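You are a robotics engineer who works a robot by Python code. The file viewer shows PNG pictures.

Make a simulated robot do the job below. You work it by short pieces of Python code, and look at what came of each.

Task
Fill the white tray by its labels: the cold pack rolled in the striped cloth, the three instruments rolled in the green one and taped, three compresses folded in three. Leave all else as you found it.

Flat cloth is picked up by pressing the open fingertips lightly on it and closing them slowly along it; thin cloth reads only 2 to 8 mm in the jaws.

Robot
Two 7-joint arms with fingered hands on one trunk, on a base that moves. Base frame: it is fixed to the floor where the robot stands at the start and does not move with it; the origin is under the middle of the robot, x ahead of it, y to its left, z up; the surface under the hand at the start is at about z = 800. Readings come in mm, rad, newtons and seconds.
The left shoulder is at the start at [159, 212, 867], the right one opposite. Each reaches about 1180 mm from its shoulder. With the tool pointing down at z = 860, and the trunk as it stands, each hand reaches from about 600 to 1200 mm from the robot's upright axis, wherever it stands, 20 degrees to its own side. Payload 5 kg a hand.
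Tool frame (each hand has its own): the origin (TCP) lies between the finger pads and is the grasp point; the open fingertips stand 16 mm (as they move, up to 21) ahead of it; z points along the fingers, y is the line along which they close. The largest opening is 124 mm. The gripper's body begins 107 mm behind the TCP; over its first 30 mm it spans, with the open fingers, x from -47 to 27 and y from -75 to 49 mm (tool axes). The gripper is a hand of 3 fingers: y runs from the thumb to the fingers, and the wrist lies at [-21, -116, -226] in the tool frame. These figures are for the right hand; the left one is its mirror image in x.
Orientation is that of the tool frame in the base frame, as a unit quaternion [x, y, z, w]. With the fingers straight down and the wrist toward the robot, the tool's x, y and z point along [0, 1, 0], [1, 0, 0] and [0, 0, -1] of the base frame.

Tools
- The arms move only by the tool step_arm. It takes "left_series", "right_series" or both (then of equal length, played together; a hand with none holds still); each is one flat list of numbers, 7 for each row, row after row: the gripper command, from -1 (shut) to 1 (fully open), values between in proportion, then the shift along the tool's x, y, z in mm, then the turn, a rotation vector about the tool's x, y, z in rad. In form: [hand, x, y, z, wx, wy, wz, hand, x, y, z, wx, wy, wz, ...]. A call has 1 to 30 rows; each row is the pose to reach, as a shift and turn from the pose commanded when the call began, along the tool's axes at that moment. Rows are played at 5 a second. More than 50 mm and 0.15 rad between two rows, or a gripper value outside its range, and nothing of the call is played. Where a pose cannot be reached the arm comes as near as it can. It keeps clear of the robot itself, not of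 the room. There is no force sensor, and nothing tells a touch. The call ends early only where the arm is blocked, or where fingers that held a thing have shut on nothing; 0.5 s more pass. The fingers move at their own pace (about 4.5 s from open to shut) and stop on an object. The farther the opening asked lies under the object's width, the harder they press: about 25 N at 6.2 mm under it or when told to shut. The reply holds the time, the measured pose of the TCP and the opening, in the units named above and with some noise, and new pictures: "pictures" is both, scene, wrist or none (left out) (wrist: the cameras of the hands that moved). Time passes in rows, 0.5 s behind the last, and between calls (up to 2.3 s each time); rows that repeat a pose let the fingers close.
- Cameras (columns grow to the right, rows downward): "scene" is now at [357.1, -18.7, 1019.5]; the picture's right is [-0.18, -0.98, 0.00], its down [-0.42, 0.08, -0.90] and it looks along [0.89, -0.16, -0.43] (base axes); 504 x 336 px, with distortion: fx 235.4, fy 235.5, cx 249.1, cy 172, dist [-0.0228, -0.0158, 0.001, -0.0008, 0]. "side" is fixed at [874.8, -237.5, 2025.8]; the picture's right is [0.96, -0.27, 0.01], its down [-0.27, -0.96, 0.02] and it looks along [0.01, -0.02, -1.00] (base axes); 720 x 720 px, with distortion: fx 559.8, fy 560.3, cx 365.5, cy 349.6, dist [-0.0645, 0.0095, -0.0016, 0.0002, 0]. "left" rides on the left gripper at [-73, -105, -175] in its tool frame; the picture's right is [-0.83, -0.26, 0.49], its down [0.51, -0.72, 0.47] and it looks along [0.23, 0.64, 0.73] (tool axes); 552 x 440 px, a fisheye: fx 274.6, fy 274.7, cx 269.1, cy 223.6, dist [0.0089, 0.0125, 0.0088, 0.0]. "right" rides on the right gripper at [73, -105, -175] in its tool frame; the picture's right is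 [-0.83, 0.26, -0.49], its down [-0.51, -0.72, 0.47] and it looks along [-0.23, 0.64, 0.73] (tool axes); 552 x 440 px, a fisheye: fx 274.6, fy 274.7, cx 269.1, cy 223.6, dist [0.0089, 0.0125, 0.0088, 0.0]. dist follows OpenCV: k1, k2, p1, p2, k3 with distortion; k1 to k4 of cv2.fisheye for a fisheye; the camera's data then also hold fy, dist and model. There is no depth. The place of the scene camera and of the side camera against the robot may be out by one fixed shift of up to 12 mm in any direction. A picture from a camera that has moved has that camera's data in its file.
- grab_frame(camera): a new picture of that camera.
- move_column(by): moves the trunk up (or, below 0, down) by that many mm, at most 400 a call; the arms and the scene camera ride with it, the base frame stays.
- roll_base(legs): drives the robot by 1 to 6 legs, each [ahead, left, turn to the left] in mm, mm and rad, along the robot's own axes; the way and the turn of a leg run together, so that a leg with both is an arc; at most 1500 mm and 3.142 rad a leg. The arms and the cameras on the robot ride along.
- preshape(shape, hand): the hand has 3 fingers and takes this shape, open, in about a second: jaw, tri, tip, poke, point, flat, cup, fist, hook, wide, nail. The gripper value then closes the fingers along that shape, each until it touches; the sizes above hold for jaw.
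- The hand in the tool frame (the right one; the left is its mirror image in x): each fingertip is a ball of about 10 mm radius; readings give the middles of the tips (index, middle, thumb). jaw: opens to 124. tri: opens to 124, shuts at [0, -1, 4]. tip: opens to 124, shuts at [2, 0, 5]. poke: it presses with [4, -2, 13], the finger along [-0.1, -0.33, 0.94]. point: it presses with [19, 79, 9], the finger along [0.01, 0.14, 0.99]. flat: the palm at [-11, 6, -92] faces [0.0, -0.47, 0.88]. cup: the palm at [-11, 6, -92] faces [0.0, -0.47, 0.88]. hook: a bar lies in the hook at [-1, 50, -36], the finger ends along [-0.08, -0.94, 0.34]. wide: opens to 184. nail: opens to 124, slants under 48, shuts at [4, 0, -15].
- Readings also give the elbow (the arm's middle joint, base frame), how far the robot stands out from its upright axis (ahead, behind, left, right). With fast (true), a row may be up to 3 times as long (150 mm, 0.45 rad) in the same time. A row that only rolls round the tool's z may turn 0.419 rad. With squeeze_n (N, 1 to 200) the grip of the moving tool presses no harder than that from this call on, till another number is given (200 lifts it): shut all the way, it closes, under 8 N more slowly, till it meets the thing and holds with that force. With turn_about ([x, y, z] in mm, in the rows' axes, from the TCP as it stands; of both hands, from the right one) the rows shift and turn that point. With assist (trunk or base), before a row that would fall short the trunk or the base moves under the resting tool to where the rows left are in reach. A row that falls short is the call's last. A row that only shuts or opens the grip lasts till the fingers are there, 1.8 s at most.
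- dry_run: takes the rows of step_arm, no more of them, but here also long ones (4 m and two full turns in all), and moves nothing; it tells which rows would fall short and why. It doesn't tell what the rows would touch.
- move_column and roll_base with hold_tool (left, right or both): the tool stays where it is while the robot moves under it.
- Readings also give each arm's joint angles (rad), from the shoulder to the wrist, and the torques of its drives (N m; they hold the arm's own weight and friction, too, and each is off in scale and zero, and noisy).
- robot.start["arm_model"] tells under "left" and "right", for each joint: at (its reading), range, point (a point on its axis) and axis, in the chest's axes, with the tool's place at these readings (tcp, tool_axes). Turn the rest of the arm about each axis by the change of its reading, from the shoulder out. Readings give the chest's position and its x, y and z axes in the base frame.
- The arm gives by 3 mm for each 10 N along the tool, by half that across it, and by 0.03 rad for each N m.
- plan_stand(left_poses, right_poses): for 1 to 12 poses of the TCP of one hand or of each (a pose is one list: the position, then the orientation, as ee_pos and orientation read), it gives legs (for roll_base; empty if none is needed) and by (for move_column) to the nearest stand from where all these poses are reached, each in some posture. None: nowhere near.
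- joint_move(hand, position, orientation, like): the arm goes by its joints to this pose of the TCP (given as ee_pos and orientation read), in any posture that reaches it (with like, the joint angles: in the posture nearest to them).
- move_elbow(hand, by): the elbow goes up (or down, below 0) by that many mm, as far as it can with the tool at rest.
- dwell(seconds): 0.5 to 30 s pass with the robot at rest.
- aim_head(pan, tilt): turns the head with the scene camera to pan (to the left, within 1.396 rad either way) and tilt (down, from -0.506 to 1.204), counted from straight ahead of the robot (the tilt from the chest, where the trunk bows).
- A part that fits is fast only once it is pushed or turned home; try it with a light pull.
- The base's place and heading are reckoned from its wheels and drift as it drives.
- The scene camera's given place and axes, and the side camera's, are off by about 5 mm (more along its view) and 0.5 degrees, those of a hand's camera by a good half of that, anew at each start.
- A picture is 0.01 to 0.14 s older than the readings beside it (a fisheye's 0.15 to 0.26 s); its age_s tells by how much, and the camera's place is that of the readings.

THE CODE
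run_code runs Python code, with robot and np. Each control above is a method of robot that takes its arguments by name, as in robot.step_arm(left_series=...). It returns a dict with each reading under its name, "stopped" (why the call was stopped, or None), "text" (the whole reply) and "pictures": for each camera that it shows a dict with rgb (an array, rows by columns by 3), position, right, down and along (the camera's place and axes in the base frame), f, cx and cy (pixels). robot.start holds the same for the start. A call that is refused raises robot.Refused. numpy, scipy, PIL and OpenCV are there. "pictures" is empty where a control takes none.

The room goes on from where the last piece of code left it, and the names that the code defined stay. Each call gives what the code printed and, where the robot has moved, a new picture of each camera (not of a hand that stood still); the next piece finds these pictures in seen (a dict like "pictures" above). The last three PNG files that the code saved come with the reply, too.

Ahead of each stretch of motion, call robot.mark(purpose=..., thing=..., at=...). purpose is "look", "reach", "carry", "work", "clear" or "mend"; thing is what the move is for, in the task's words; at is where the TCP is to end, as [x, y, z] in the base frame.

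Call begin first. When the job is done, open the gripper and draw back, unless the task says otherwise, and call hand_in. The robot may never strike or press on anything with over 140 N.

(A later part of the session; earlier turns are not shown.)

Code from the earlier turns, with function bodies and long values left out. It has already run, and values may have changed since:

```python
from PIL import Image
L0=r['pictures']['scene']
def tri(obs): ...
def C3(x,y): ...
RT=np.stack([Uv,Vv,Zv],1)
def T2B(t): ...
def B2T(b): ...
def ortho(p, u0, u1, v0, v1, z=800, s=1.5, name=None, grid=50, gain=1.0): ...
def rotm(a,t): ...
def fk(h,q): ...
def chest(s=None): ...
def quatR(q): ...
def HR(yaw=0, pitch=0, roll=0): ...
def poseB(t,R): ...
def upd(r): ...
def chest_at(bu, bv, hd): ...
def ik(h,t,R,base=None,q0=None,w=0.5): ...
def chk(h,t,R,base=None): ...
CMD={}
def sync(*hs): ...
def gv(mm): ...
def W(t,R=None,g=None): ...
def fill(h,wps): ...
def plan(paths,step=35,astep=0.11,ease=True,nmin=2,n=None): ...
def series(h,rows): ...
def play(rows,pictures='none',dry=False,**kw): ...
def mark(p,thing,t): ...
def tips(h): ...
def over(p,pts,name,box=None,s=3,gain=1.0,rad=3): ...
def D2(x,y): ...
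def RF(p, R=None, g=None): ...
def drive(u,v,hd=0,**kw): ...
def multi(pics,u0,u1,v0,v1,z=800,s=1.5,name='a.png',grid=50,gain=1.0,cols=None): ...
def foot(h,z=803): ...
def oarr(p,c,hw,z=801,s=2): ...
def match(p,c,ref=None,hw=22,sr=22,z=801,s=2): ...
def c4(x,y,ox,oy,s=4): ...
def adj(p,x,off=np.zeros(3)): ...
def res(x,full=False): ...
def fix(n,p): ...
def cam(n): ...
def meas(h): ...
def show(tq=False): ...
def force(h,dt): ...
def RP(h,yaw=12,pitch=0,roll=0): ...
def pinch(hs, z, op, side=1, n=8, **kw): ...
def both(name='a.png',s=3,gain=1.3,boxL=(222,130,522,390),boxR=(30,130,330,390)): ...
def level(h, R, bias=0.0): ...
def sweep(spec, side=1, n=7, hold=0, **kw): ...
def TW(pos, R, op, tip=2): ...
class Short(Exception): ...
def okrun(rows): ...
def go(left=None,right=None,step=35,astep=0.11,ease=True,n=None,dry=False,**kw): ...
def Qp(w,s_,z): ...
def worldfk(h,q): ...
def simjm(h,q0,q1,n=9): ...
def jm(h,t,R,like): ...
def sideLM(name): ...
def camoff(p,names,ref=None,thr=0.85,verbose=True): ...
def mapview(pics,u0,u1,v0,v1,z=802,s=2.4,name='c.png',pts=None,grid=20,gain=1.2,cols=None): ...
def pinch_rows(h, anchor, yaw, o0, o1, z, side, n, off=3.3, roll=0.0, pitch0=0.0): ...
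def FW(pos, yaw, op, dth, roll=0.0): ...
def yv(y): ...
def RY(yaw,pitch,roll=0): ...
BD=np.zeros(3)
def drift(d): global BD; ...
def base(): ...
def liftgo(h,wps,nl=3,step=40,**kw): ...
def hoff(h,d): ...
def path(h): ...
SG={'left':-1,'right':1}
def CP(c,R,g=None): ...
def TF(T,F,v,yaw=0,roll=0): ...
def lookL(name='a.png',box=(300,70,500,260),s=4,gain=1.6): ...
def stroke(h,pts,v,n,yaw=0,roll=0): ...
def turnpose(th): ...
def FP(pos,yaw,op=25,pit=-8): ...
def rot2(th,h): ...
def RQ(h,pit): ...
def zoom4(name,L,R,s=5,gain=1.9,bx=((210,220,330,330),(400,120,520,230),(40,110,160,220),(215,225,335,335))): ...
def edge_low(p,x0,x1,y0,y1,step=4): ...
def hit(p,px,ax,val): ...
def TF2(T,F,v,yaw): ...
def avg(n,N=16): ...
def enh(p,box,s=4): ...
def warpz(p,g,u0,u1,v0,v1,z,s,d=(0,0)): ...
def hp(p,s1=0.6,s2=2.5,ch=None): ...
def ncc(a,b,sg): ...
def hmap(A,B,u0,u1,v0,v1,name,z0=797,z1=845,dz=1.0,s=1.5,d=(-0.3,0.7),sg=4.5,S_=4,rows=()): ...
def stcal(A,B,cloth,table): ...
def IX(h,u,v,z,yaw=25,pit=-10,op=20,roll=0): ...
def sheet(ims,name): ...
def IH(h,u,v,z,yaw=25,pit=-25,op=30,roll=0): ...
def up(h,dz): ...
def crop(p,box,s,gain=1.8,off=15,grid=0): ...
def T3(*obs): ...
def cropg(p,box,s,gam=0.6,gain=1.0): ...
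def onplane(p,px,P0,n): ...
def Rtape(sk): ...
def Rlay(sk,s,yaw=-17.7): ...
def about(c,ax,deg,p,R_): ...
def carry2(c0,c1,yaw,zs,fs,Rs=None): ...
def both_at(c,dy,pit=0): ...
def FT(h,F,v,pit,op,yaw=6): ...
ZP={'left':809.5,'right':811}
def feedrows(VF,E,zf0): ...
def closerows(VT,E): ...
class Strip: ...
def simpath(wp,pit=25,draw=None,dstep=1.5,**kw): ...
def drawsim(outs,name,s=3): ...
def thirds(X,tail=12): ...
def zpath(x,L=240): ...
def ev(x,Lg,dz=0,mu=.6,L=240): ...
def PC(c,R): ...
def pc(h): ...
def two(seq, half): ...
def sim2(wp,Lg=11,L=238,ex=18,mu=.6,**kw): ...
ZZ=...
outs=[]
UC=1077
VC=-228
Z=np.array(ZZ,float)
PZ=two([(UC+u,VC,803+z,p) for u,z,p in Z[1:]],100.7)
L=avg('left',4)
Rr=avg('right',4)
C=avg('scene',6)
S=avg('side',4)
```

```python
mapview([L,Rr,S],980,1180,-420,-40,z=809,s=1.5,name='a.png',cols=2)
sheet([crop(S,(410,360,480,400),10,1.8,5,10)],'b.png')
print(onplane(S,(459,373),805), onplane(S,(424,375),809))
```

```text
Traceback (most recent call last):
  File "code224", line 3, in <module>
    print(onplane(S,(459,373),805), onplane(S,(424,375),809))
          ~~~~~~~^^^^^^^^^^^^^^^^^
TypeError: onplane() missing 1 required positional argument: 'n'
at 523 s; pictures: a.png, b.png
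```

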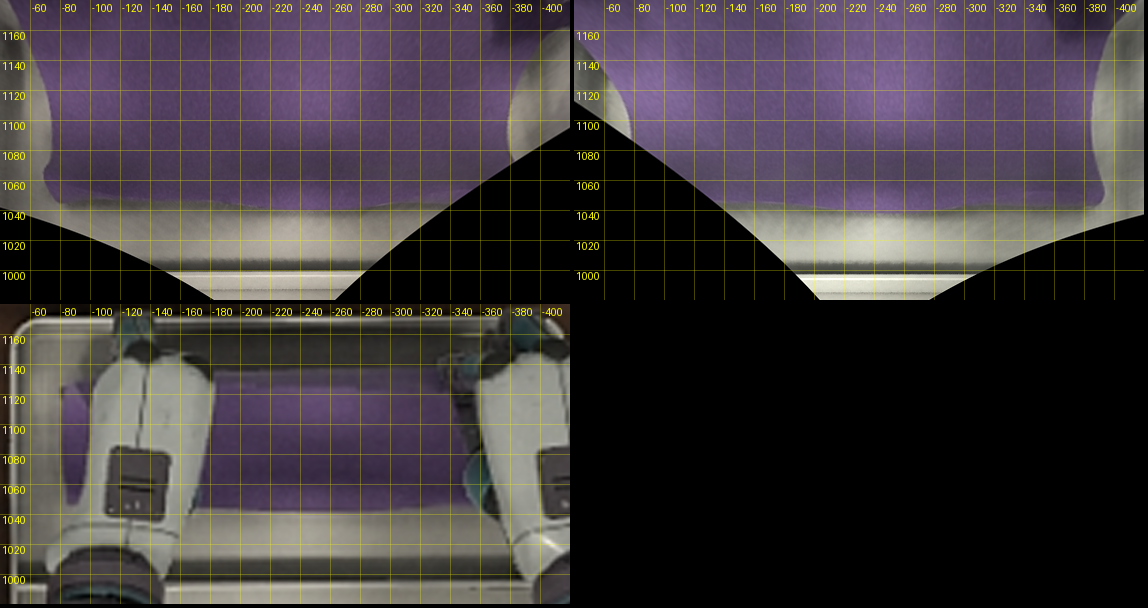

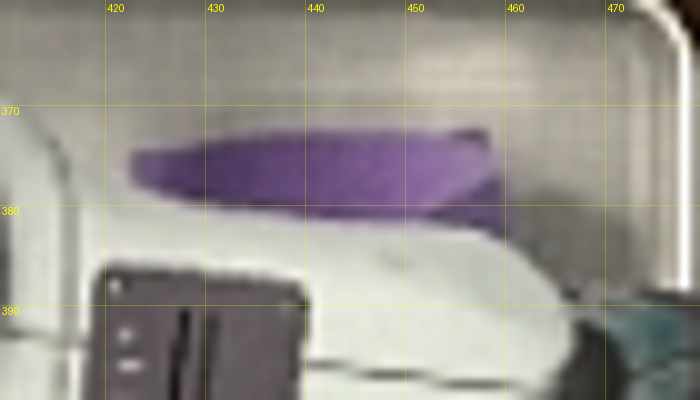

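```python
PZ=two([(UC+29,VC,803+69,31),(UC-5,VC,803+38,34),(UC-22,VC,803+28,36)],100.7)
mark('work','fold the purple compress in three',PZ['right'][-1][0])
r=go(left=PZ['left'],right=PZ['right'],step=11)
show();print(pc('left'),pc('right'));print(tips('left'),tips('right'))
L=avg('left',4);Rr=avg('right',4);S=avg('side',4)
mapview([L,Rr,S],980,1180,-420,-40,z=812,s=1.5,name='a.png',cols=2)
```

```text
left [1059.5 -126.3  837.7] cmd-err [ 1.8  1.3 -0.1] open 0.0 tips [[-8.4, 4.1, 4.6], [15.7, -0.3, 4.1], [0.6, -10.8, 3.1]] 
right [1058.3 -328.6  837.2] cmd-err [ 0.5 -0.2 -0.6] open 0.0 tips [[7.7, 0.8, 3.8], [-17.0, 0.0, 4.2], [-0.7, -14.2, 3.1]] 
t 525.0 base [22.9 76.5  0.3] stopped None
[1056.8 -126.   830.9] [1055.5 -328.9  830.4]
[[1064.6 -135.3  836.4]
 [1063.3 -110.9  834.2]
 [1052.7 -125.   828.9]] [[1060.4 -320.6  834.6]
 [1062.5 -345.3  833.9]
 [1048.8 -330.3  826.4]]
at 525 s; pictures: scene, right, left, side, a.png
```

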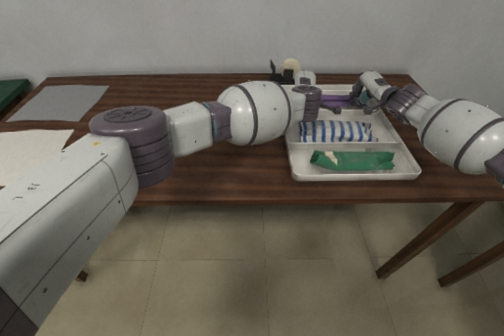

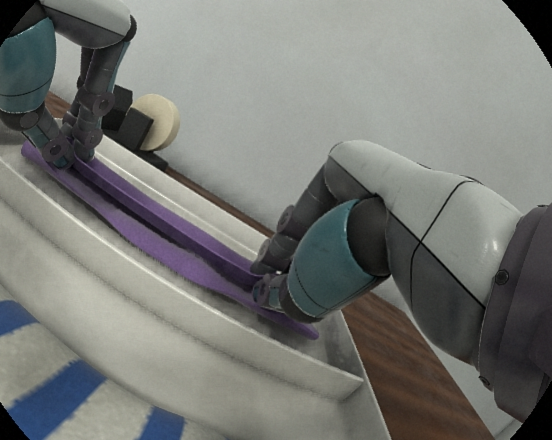

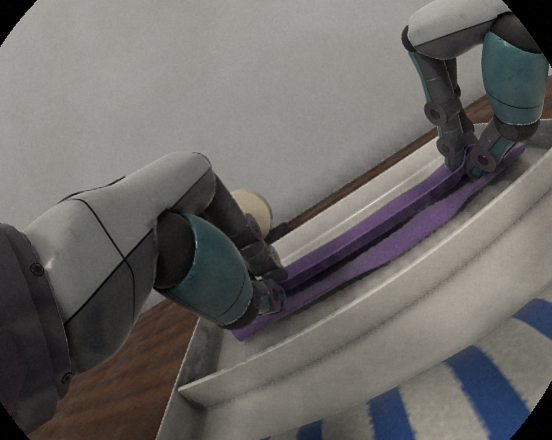

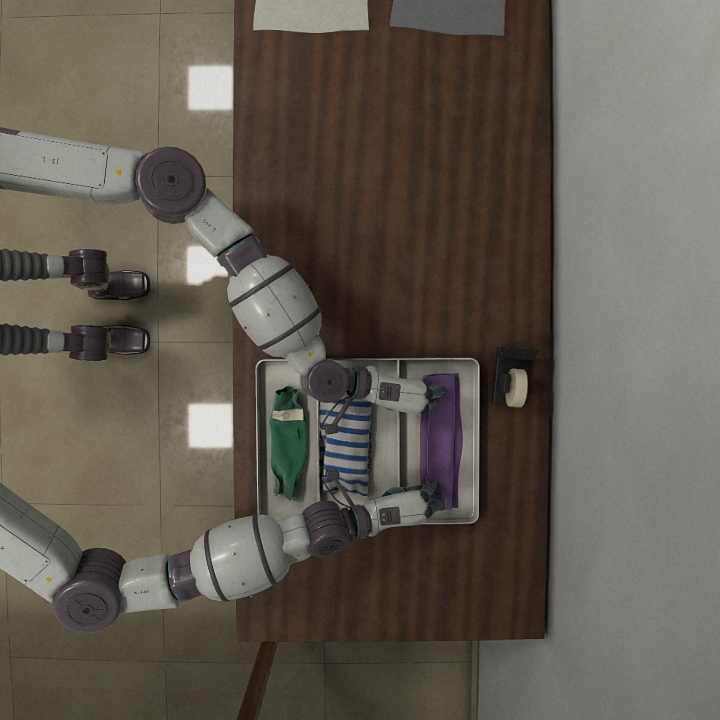

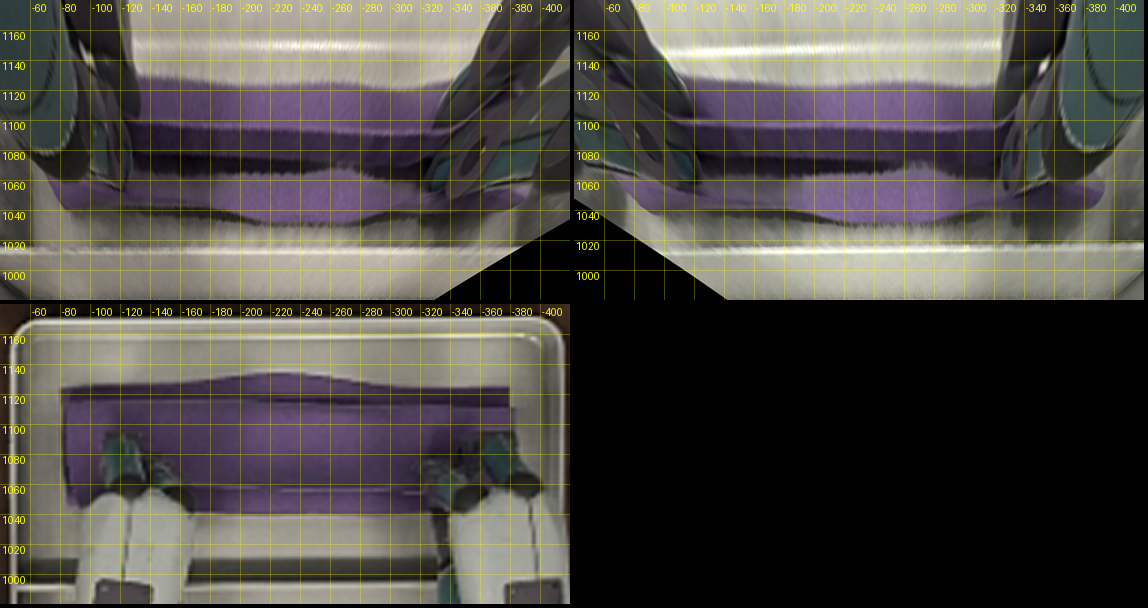

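```python
def release(du=0,dz=0):
    rows={}
    for h in('left','right'):
        p,R_=CMD[h];T=p+R_@np.array([0,-12.5,3.])
        seq=[((0,0.5),8),((-1,1),14),((-3,1.5),20),((-7,1.5),24),((-14,2),28),((-22,4),30),((-29,10),32),((-34,22),34)]
        rows[h]=[TW(T+[a,0,b],R_,op,2) for (a,b),op in seq]
    return rows
rows=release();print(okrun(rows))
# then up and back toward the carrying pose for the drive
HV={h:FT(h,(760,930),141-SG[h]*96,0,40) for h in('left','right')}
mark('clear','purple compress',rows['right'][-1][0])
r=play(rows)
show()
L=avg('left',3);Rr=avg('right',3);S=avg('side',4)
mapview([L,Rr,S],980,1180,-420,-40,z=812,s=1.5,name='a.png',cols=2)
for k,v in list(globals().items()):
    if isinstance(v,dict) and 'rgb' in v and 'along' in v and v['rgb'].shape[:2]==(336,504):
        a=RT.T@v['along']
        if a[1]>0.25: print(k,np.round(B2T(v['position'])),np.round(a,2))
```

```text
(True, 'every row is in reach')
left [1036.7 -127.7  868. ] cmd-err [ 1.2  1.1 -0.4] open 32.3 tips [[-9.2, 26.0, 5.1], [15.9, 26.0, 4.8], [-0.6, -26.1, 4.1]] 
right [1035.8 -328.1  868. ] cmd-err [ 0.3 -0.9 -0.3] open 33.1 tips [[8.9, 26.1, 5.3], [-15.9, 27.7, 4.6], [0.2, -26.7, 3.4]] 
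t 527.8 base [22.8 76.5  0.3] stopped None
L0 [ 316.  146. 1024.] [ 0.6  0.7 -0.4]
at 528 s; pictures: scene, right, left, side, a.png
```

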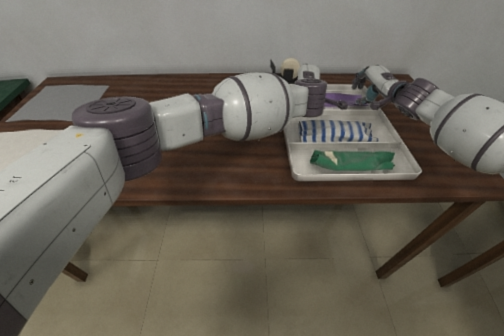

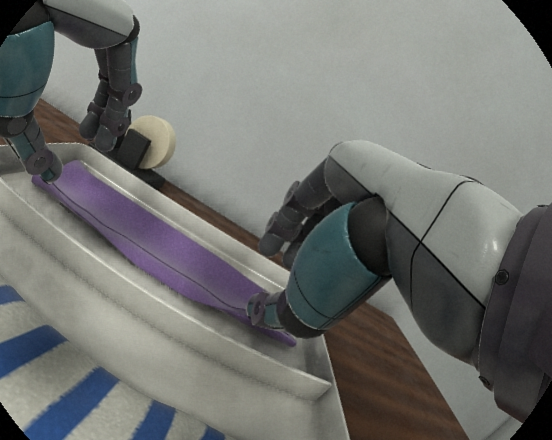

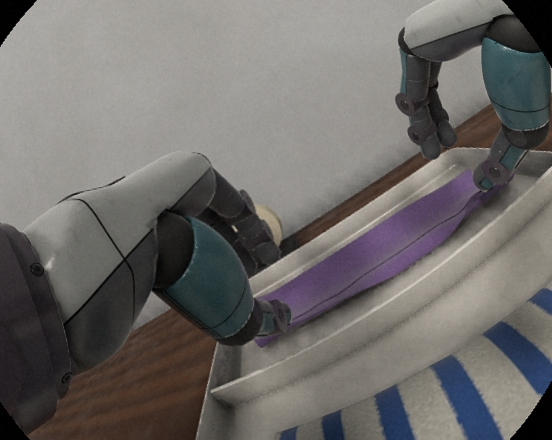

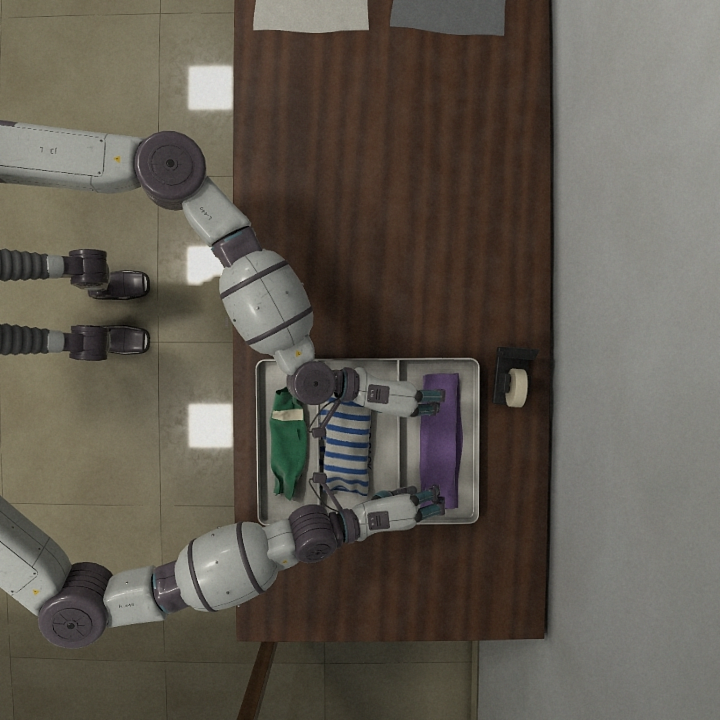

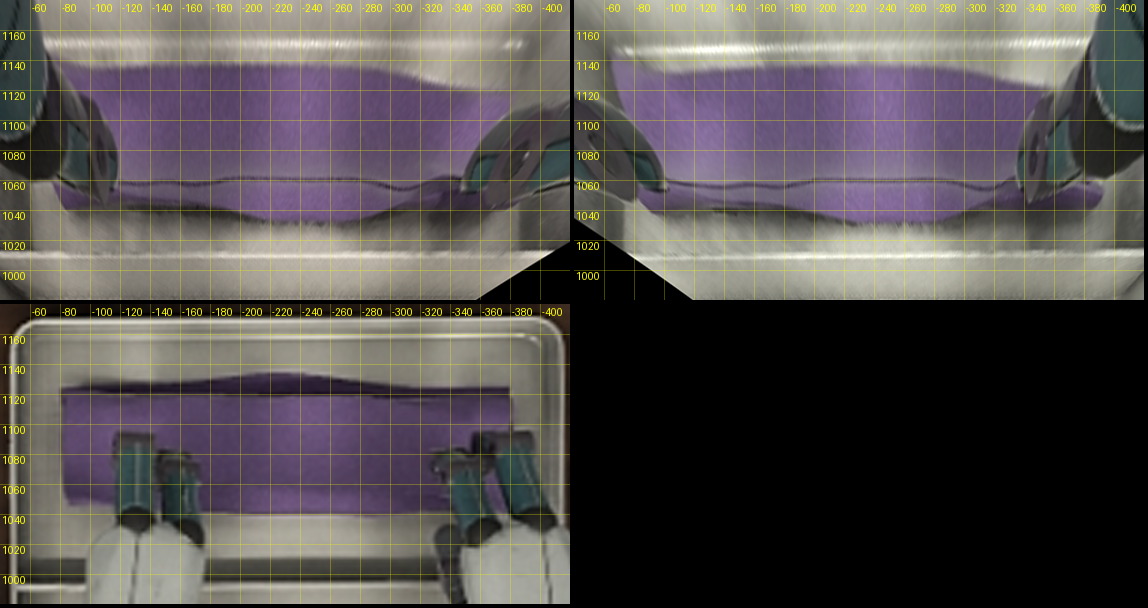

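```python
Image.fromarray(np.clip(L0['rgb']*1.2,0,255).astype(np.uint8)).resize((1008,672),Image.BICUBIC).save('a.png')
Lp=avg('left',16);Rp=avg('right',16);Cp=avg('scene',10)
sheet([crop(Lp,(240,140,552,370),3.3,1.6,10,10)],'b.png')
sheet([crop(Rp,(0,140,312,370),3.3,1.6,10,10)],'c.png')
```

```text
at 528 s; pictures: a.png, b.png, c.png
```

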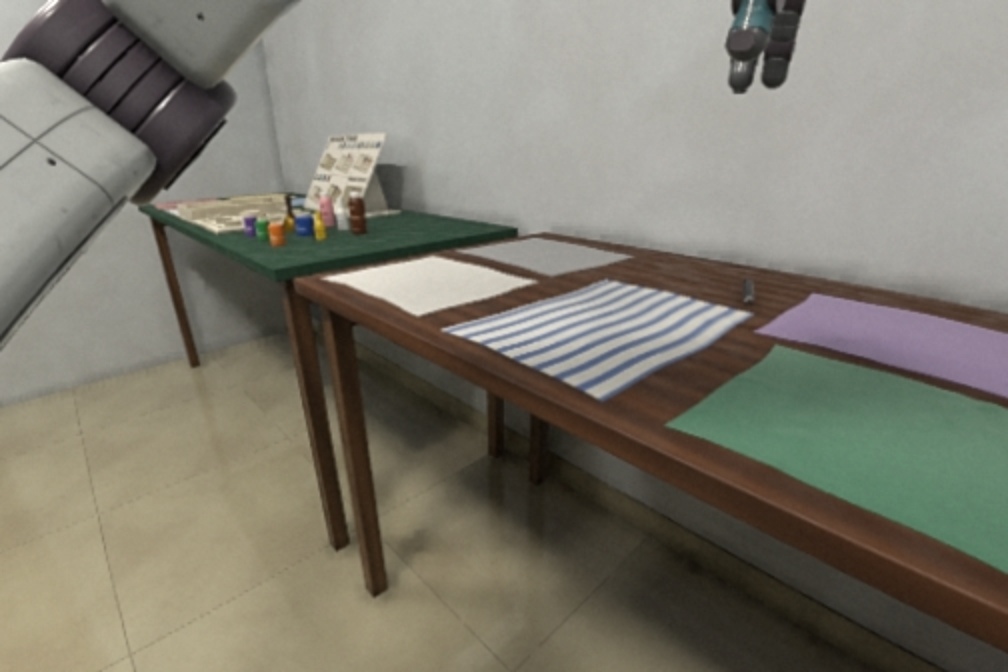

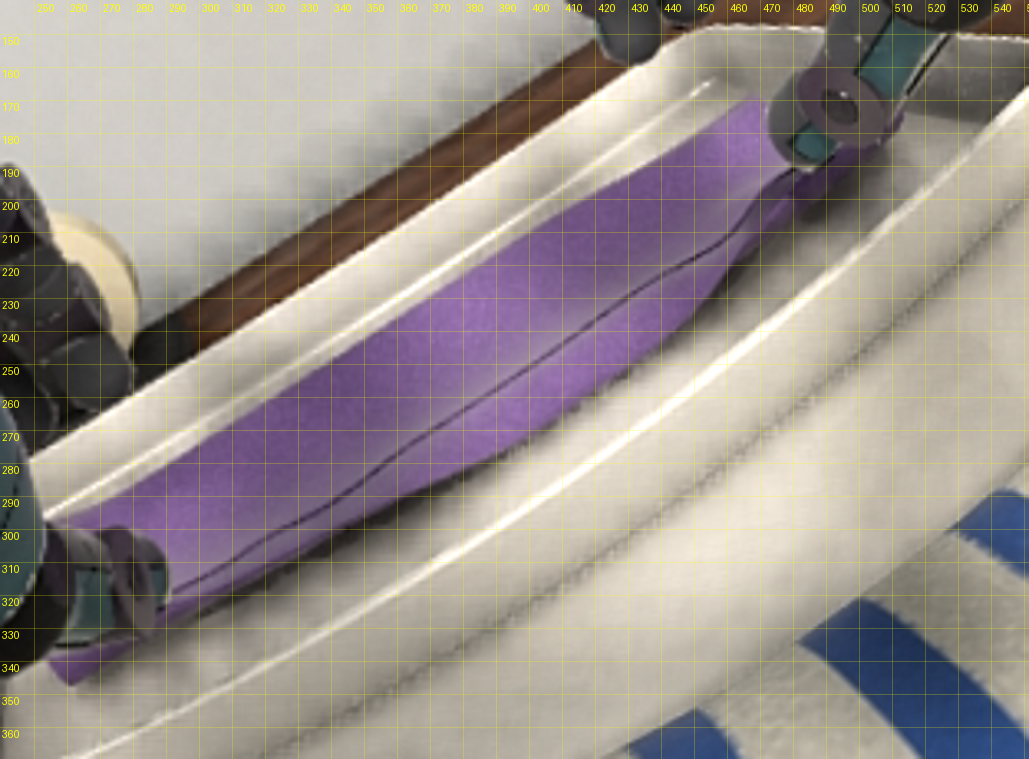

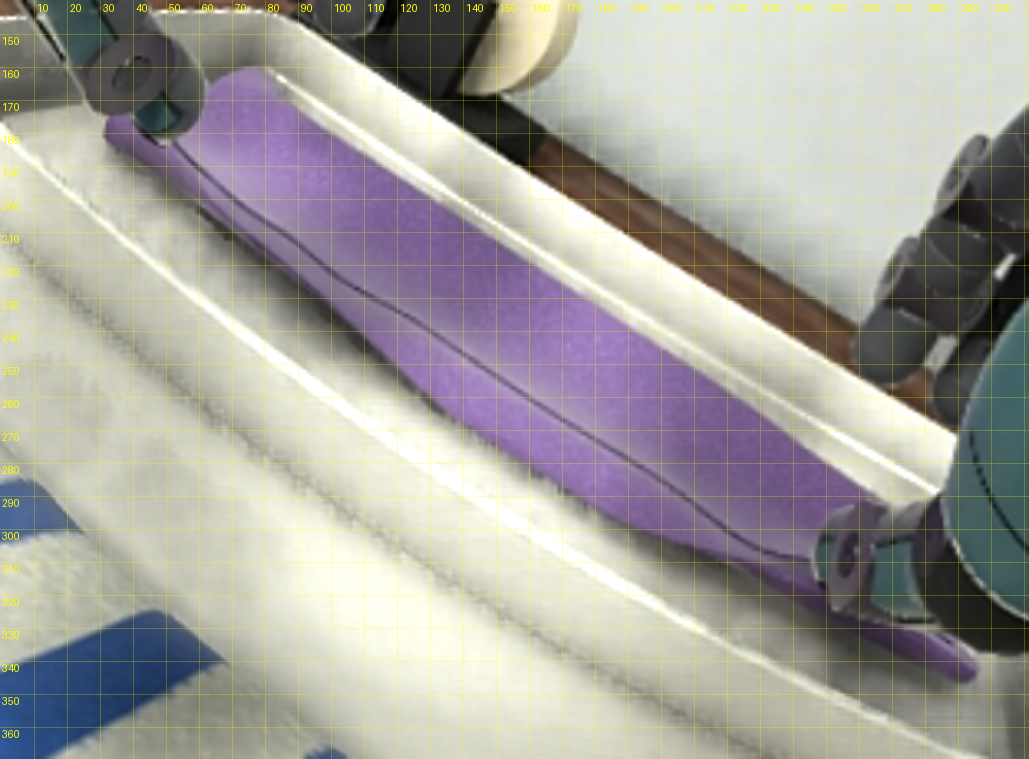

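```python
du,dv=stcal(Lp,Rp,(1050,1110,-300,-150),(1200,1260,-330,-190))
Zh,Qh=hmap(Lp,Rp,1020,1140,-340,-120,'a.png',d=(du,dv),rows=(-150,-180,-210,-240,-270,-300))
for px in[(380,219),(330,253),(440,184)]:
    print([np.round(hit(Lp,px,0,u)) for u in(1108,1114)])
for px in[(393,256),(430,229)]: print('edge',np.round(hit(Lp,px,0,1051)))
```

```text
du (np.float32(0.93619794), np.float64(-0.5)) dv (np.float32(0.92805433), np.float64(6.0))
u   1025 1030 1035 1040 1045 1050 1055 1060 1065 1070 1075 1080 1085 1090 1095 1100 1105 1110 1115 1120 1125 1130 1135
-150  -2  -2  -2   1   0   4   2   5   3   0  -2  -2   1  -2  -2  25  23  21  45  44  42  40  40
-180   0  -1  -2  31   9   6   3   1  -2  -2  -2  -2  -2  -2  -2  26  23  22  45  43  41  40  39
-210  -2   7   4   2   0  -1  -2  -2  -2   6   4  -2  -2  -2  -2  28  25  23  22  44  16  40  39
-240   7  31  27  25  23  19  17  14  12  10   7   4  -1  -2  -2  28  25  23  45  44  42  40  39
-270   7   6   2  25  21  19  16  14  12   9   6   6   3   0  29  27  25  23  45  44  42  40  40
-300   8   3   0  -2  -2   3   1   0  -2  -2  45  45  45  45  42  40  37  45  45  44  42  40  40
[array([1108., -247.,  829.]), array([1114., -248.,  826.])]
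[array([1108., -182.,  828.]), array([1114., -182.,  825.])]
[array([1108., -331.,  822.]), array([1114., -334.,  819.])]
edge [1051. -229.  818.]
edge [1051. -272.  818.]
at 528 s; pictures: a.png
```

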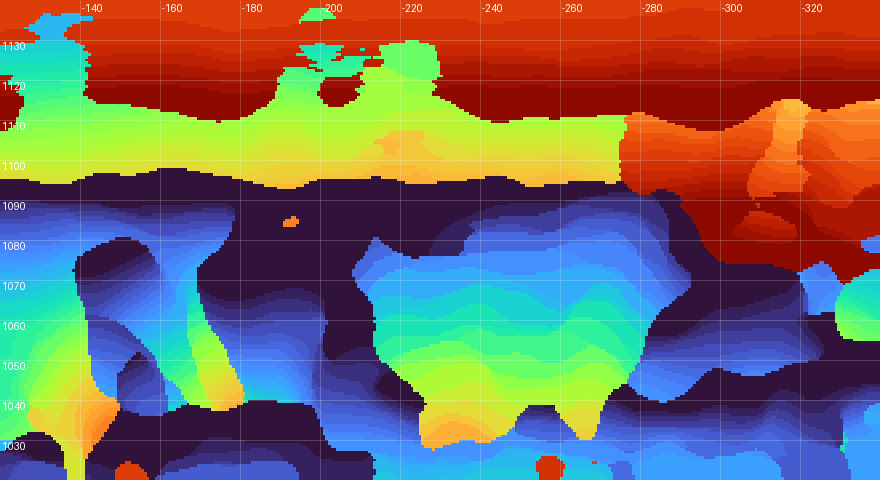

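```python
HV={h:[W(CMD[h][0]+[-30,20,50],HR(6*SG[h],30),gv(36)),W([850,-20-SG[h]*98,935],HR(6*SG[h],10),gv(40)),FT(h,(722,905),141-SG[h]*96,-10,40)] for h in('left','right')}
mark('reach','white compress',HV['right'][-1][0]+[0,690,0])
r=go(left=HV['left'],right=HV['right'],step=42,astep=0.12)
print(BD)
r=drive(23,766.5,0)
show()
```

```text
[ 3.5 -4.   0. ]
left [699.3 926.1 914.1] cmd-err [0. 0. 0.] open 39.1 tips [[-8.6, 29.9, 5.1], [16.1, 29.2, 5.4], [0.5, -31.4, 3.7]] 
right [698.4 726.6 914. ] cmd-err [0. 0. 0.] open 39.1 tips [[8.7, 29.5, 5.4], [-15.6, 28.6, 4.2], [0.4, -29.4, 3.6]] 
t 538.8 base [ 35.  768.   -0.3] stopped None
at 539 s; pictures: scene, right, left, side
```

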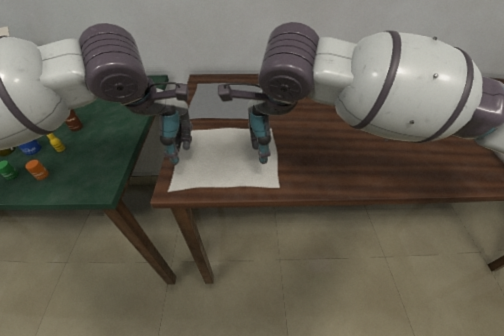

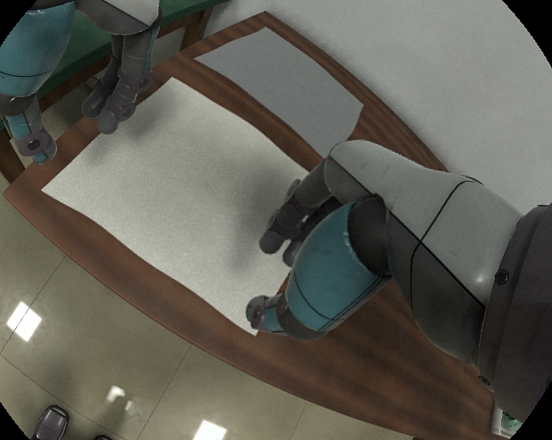

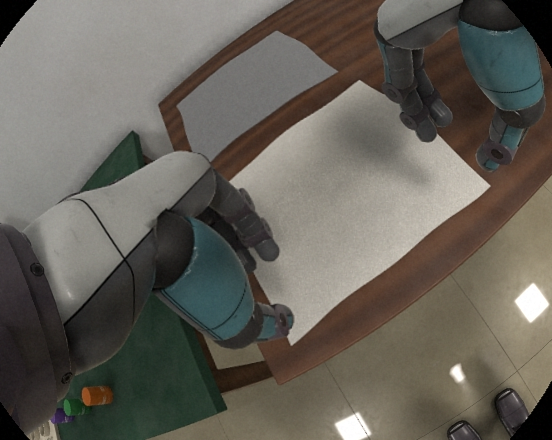

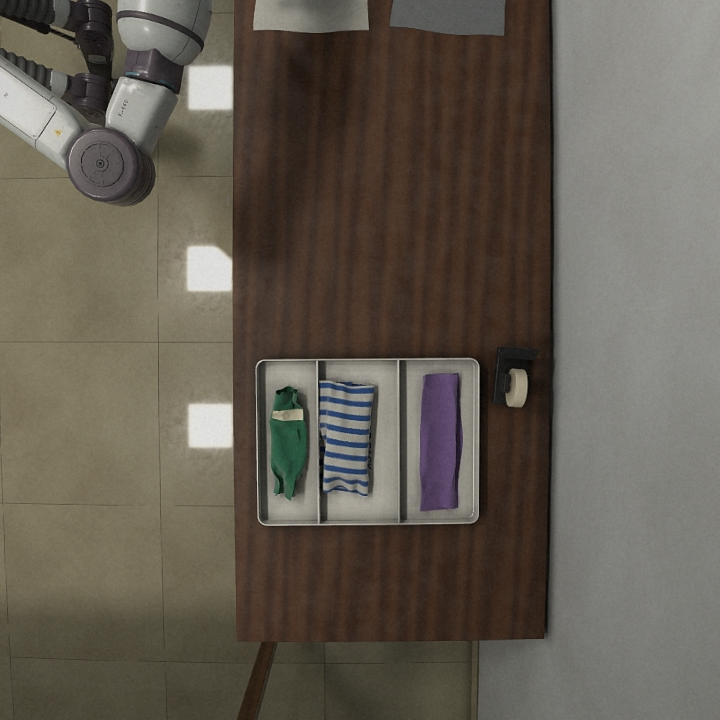

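```python
L=avg('left',6);Rr=avg('right',6);C=avg('scene',6)
print(B2T(L['position']),B2T(Rr['position']))
mapview([L,Rr],600,760,650,1050,z=800,s=2.6,name='a.png',cols=1,grid=10)
mapview([L,Rr,C],600,1260,640,1060,z=801,s=1.1,name='b.png',cols=3,grid=40)
```

```text
[ 620.2  861.4 1108.4] [ 618.4  793.6 1104.6]
at 539 s; pictures: a.png, b.png
```

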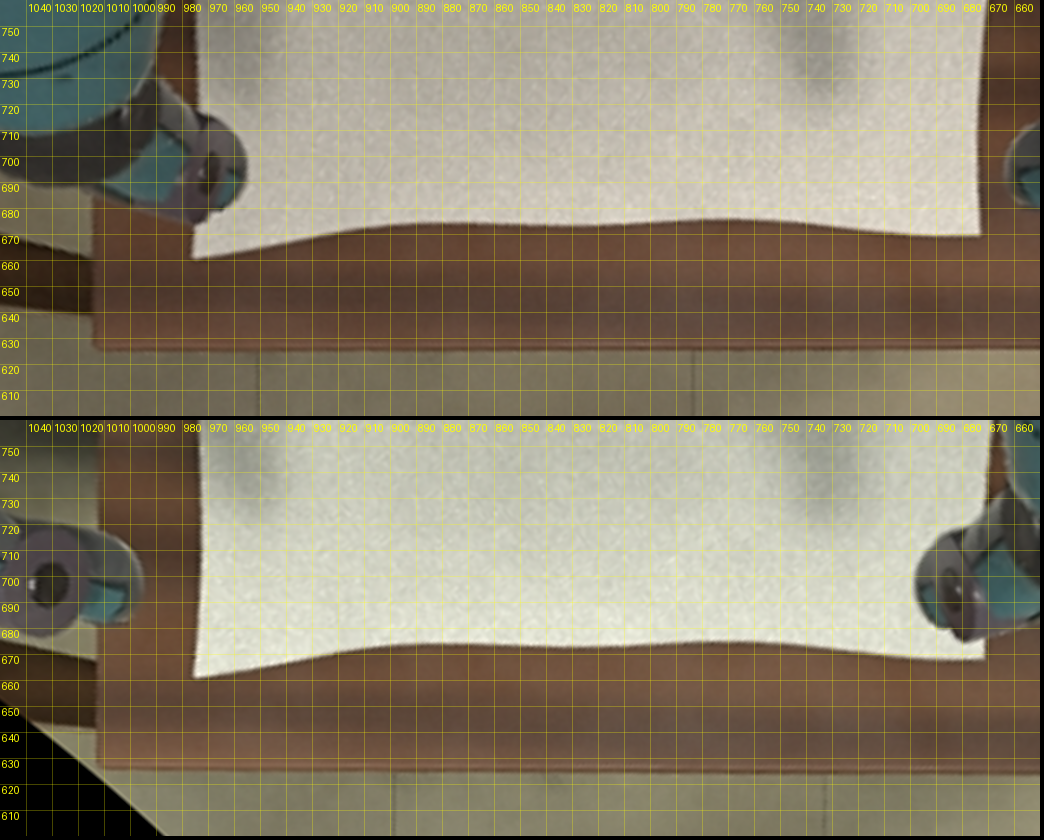

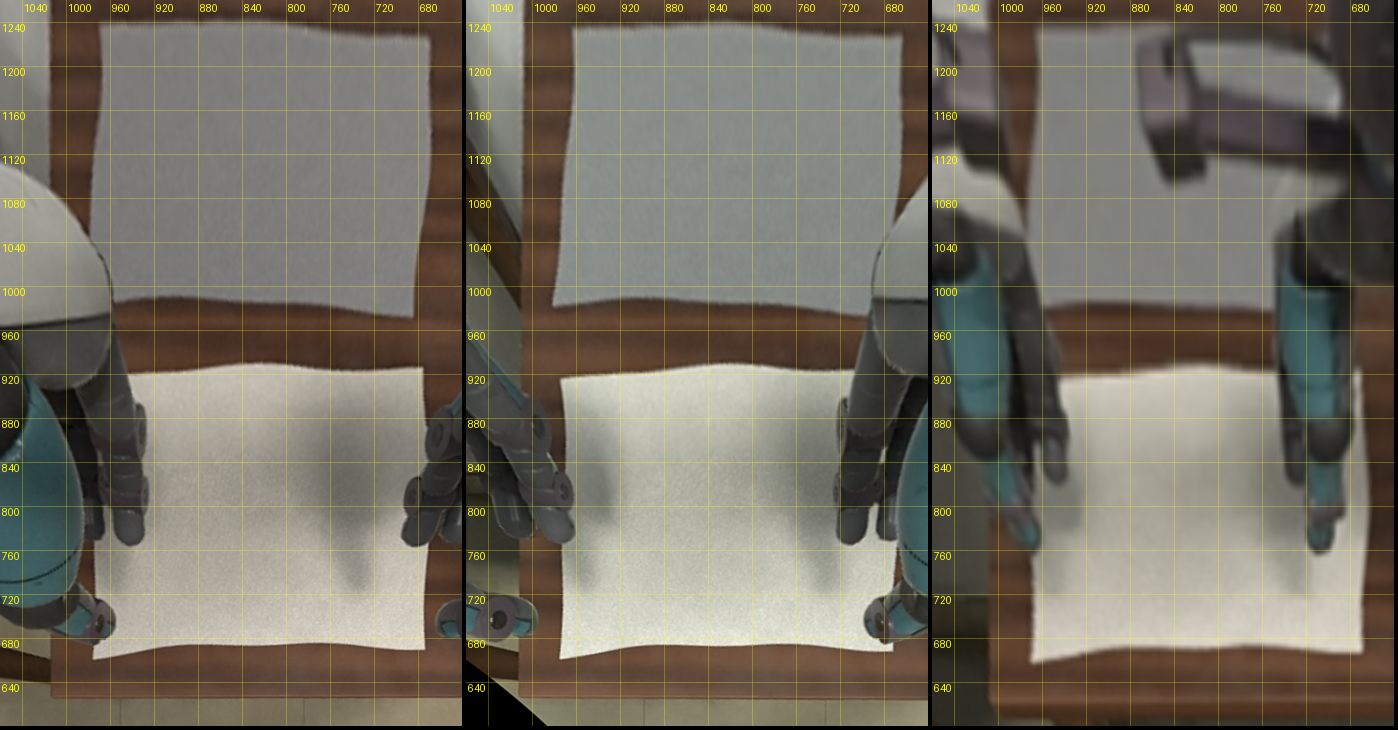

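```python
def closerows(VT,E):
    rows={}
    for h in VT:
        d=E[h]-630;R_=HR(6*SG[h],42)
        seq=[((617.6,789),17),((617.6,794.5),22),((618,799.5),24),((618.8,802.5),24),((619.5,804),16),((620.3,805.5),8),((621,807),0),((621,807),0),((621,807),0)]
        rows[h]=[TW([T[0]+d,VT[h],T[1]],R_,op,2) for T,op in seq]
    return rows
E={'left':626,'right':626};VF={'left':921,'right':727}
F0={'left':713.5,'right':716}
w={h:[FT(h,(F0[h],826),VF[h],-10,40),FT(h,(F0[h],ZP[h]),VF[h],-10,40)] for h in VF}
w2={h:[FT(h,(E[h]+61.5,ZP[h]),VF[h],-9,40)] for h in VF}
fr=feedrows(VF,E,ZP);cr=closerows({'left':923.7,'right':724.3},E)
allr={h:w[h]+w2[h]+fr[h]+cr[h] for h in VF}
print(okrun(allr))
for h in VF: chk(h,fr[h][-1][0],fr[h][-1][1]);chk(h,cr[h][-1][0],cr[h][-1][1])
```

```text
(True, 'every row is in reach')
left [622.8 922.6 800.9] None err 0 0 [1.23, 1.08, -1.5, 2.4, -0.7, -1.26, 1.69] elb [ 280.6 1388.9  975.5]
left [622.4 923.1 815.9] None err 0 0 [1.27, 1.09, -1.48, 2.44, -0.61, -1.27, 1.64] elb [ 284.5 1392.2  985.8]
right [622.8 725.4 800.9] None err 0 0 [1.16, 0.81, -1.42, 2.36, -0.69, -1.38, 1.49] elb [319.9 240.8 884.8]
right [622.4 724.9 815.9] None err 0 0 [1.18, 0.81, -1.39, 2.4, -0.6, -1.4, 1.44] elb [326.3 240.5 889.9]
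at 539 s; pictures: scene, side
```

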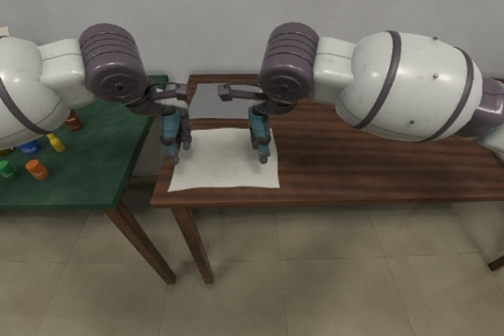

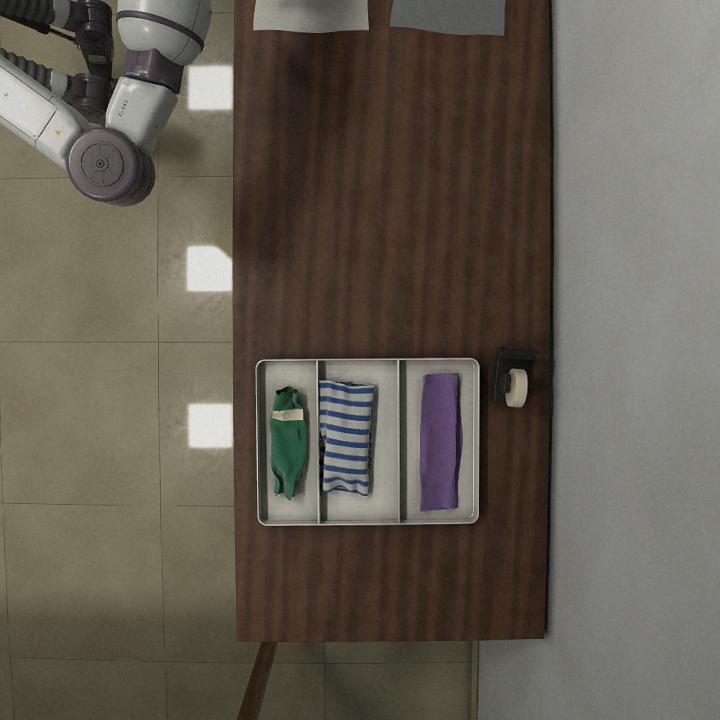

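```python
mark('reach','white compress',w['right'][-1][0])
go(left=w['left'],right=w['right'],step=22)
show();print(tips('left'),tips('right'))
mark('work','white compress',w2['right'][-1][0])
go(left=w2['left'],right=w2['right'],step=12)
show();print(tips('left'),tips('right'))
L=avg('left',4);Rr=avg('right',4)
mapview([L,Rr],600,720,650,1000,z=800,s=2.9,name='a.png',cols=1,grid=10)
```

```text
left [685.5 923.8 823.1] cmd-err [ 0.5 -0.2  3.5] open 39.5 tips [[-9.3, 28.5, 5.0], [16.1, 29.2, 5.4], [0.5, -31.4, 3.7]] 
right [687.6 723.6 824.3] cmd-err [ 0.2 -0.4  3.2] open 39.1 tips [[8.1, 29.1, 4.7], [-15.6, 28.6, 4.2], [0.4, -29.4, 3.6]] 
t 540.4 base [ 35.  768.1  -0.3] stopped None
[[711.7 911.6 813.5]
 [715.  936.8 812.9]
 [654.2 927.6 824.6]] [[714.5 734.6 814.9]
 [716.6 711.  815.4]
 [658.2 720.9 825.7]]
left [659.8 923.7 823.1] cmd-err [ 1.  -0.3  4. ] open 39.5 tips [[-8.2, 29.8, 5.4], [16.1, 29.2, 5.4], [0.5, -31.4, 3.7]] 
right [659.7 724.4 824.2] cmd-err [0.9 0.4 3.6] open 39.1 tips [[8.8, 29.4, 4.9], [-15.6, 28.6, 4.2], [0.4, -29.4, 3.6]] 
t 541.7 base [ 35.  768.1  -0.3] stopped None
[[687.5 912.5 813.4]
 [689.4 936.8 813.5]
 [628.4 927.5 824.1]] [[687.  736.2 815.2]
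 [688.9 711.8 815.9]
 [630.2 721.7 824.9]]
at 542 s; pictures: scene, right, left, side, a.png
```

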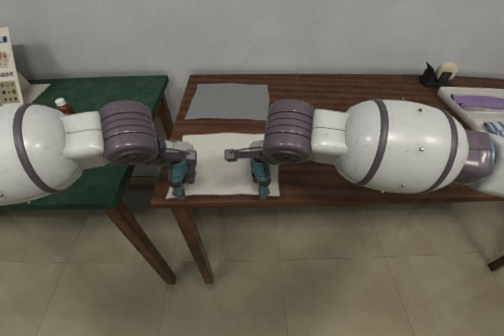

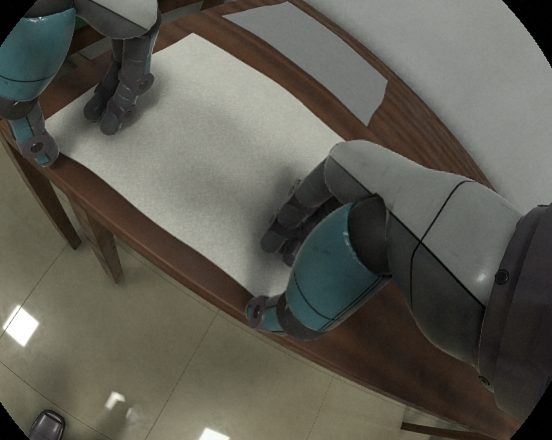

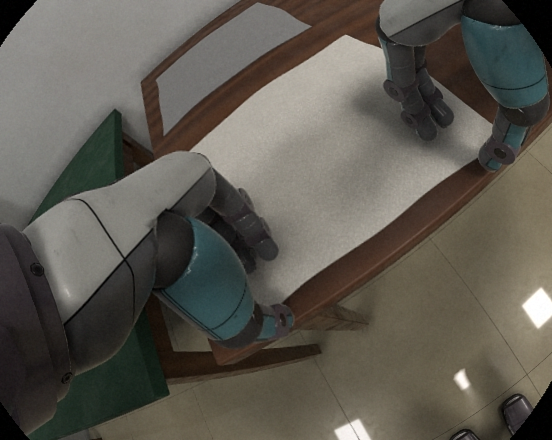

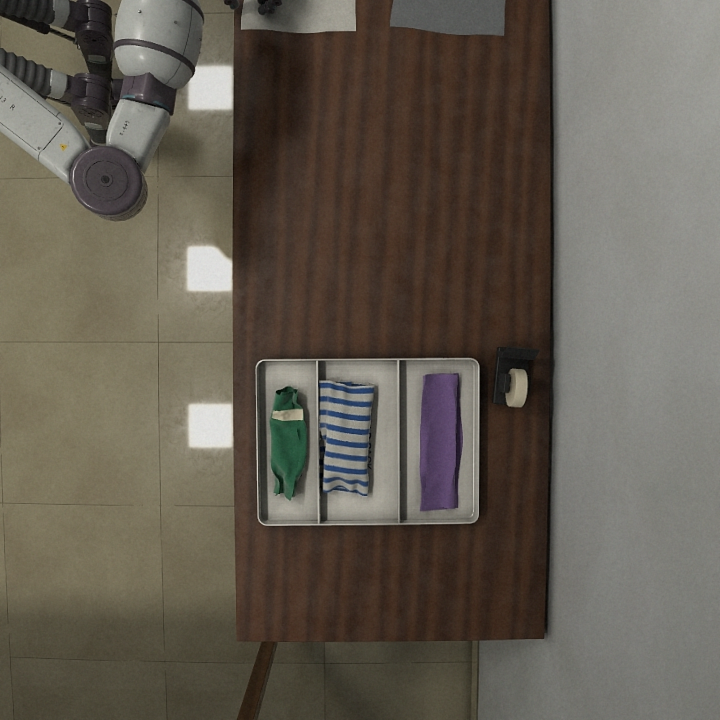

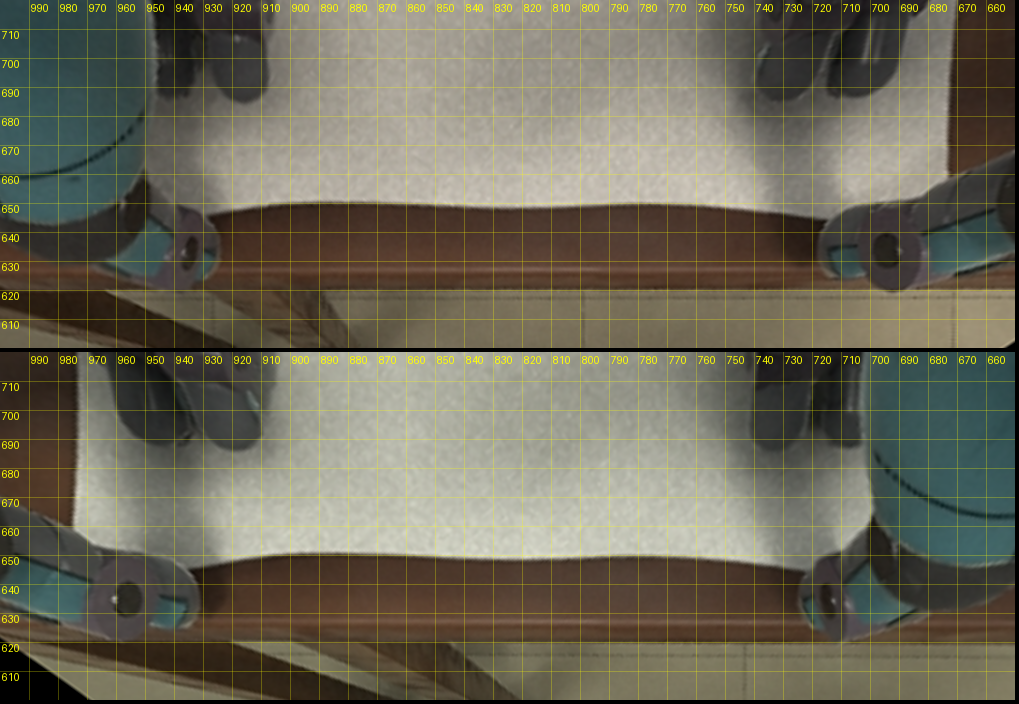

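```python
E={'left':626.3,'right':626.3};VF={'left':924,'right':724}
fr=feedrows(VF,E,ZP);print(okrun(fr))
mark('reach','white compress',fr['right'][-1][0])
r=play(fr,squeeze_n=20)
show();print(tips('left'),tips('right'))
L=avg('left',6);Rr=avg('right',6)
sheet([crop(L,(220,220,320,340),5,1.3,5,10),crop(L,(410,110,520,200),5,1.3,5,10)],'a.png')
sheet([crop(Rr,(30,100,140,190),5,1.3,5,10),crop(Rr,(220,210,320,330),5,1.3,5,10)],'b.png')
```

```text
(True, 'every row is in reach')
left [622.1 925.2 801.7] cmd-err [-1.  -0.5  0.8] open 29.3 tips [[-9.0, 24.1, 3.9], [15.0, 20.8, 5.0], [-0.1, -23.3, 2.9]] 
right [622.5 721.6 800.8] cmd-err [-0.6 -0.7 -0.1] open 27.0 tips [[8.9, 21.8, 4.3], [-16.4, 24.6, 3.9], [1.2, -17.3, 3.6]] 
t 544.5 base [ 35.  768.1  -0.3] stopped None
[[641.  914.  815.8]
 [642.  938.1 812.8]
 [607.7 926.7 783.3]] [[640.1 732.5 812.9]
 [644.5 707.5 815.2]
 [612.5 721.7 786.2]]
at 545 s; pictures: scene, right, left, side, a.png, b.png
```

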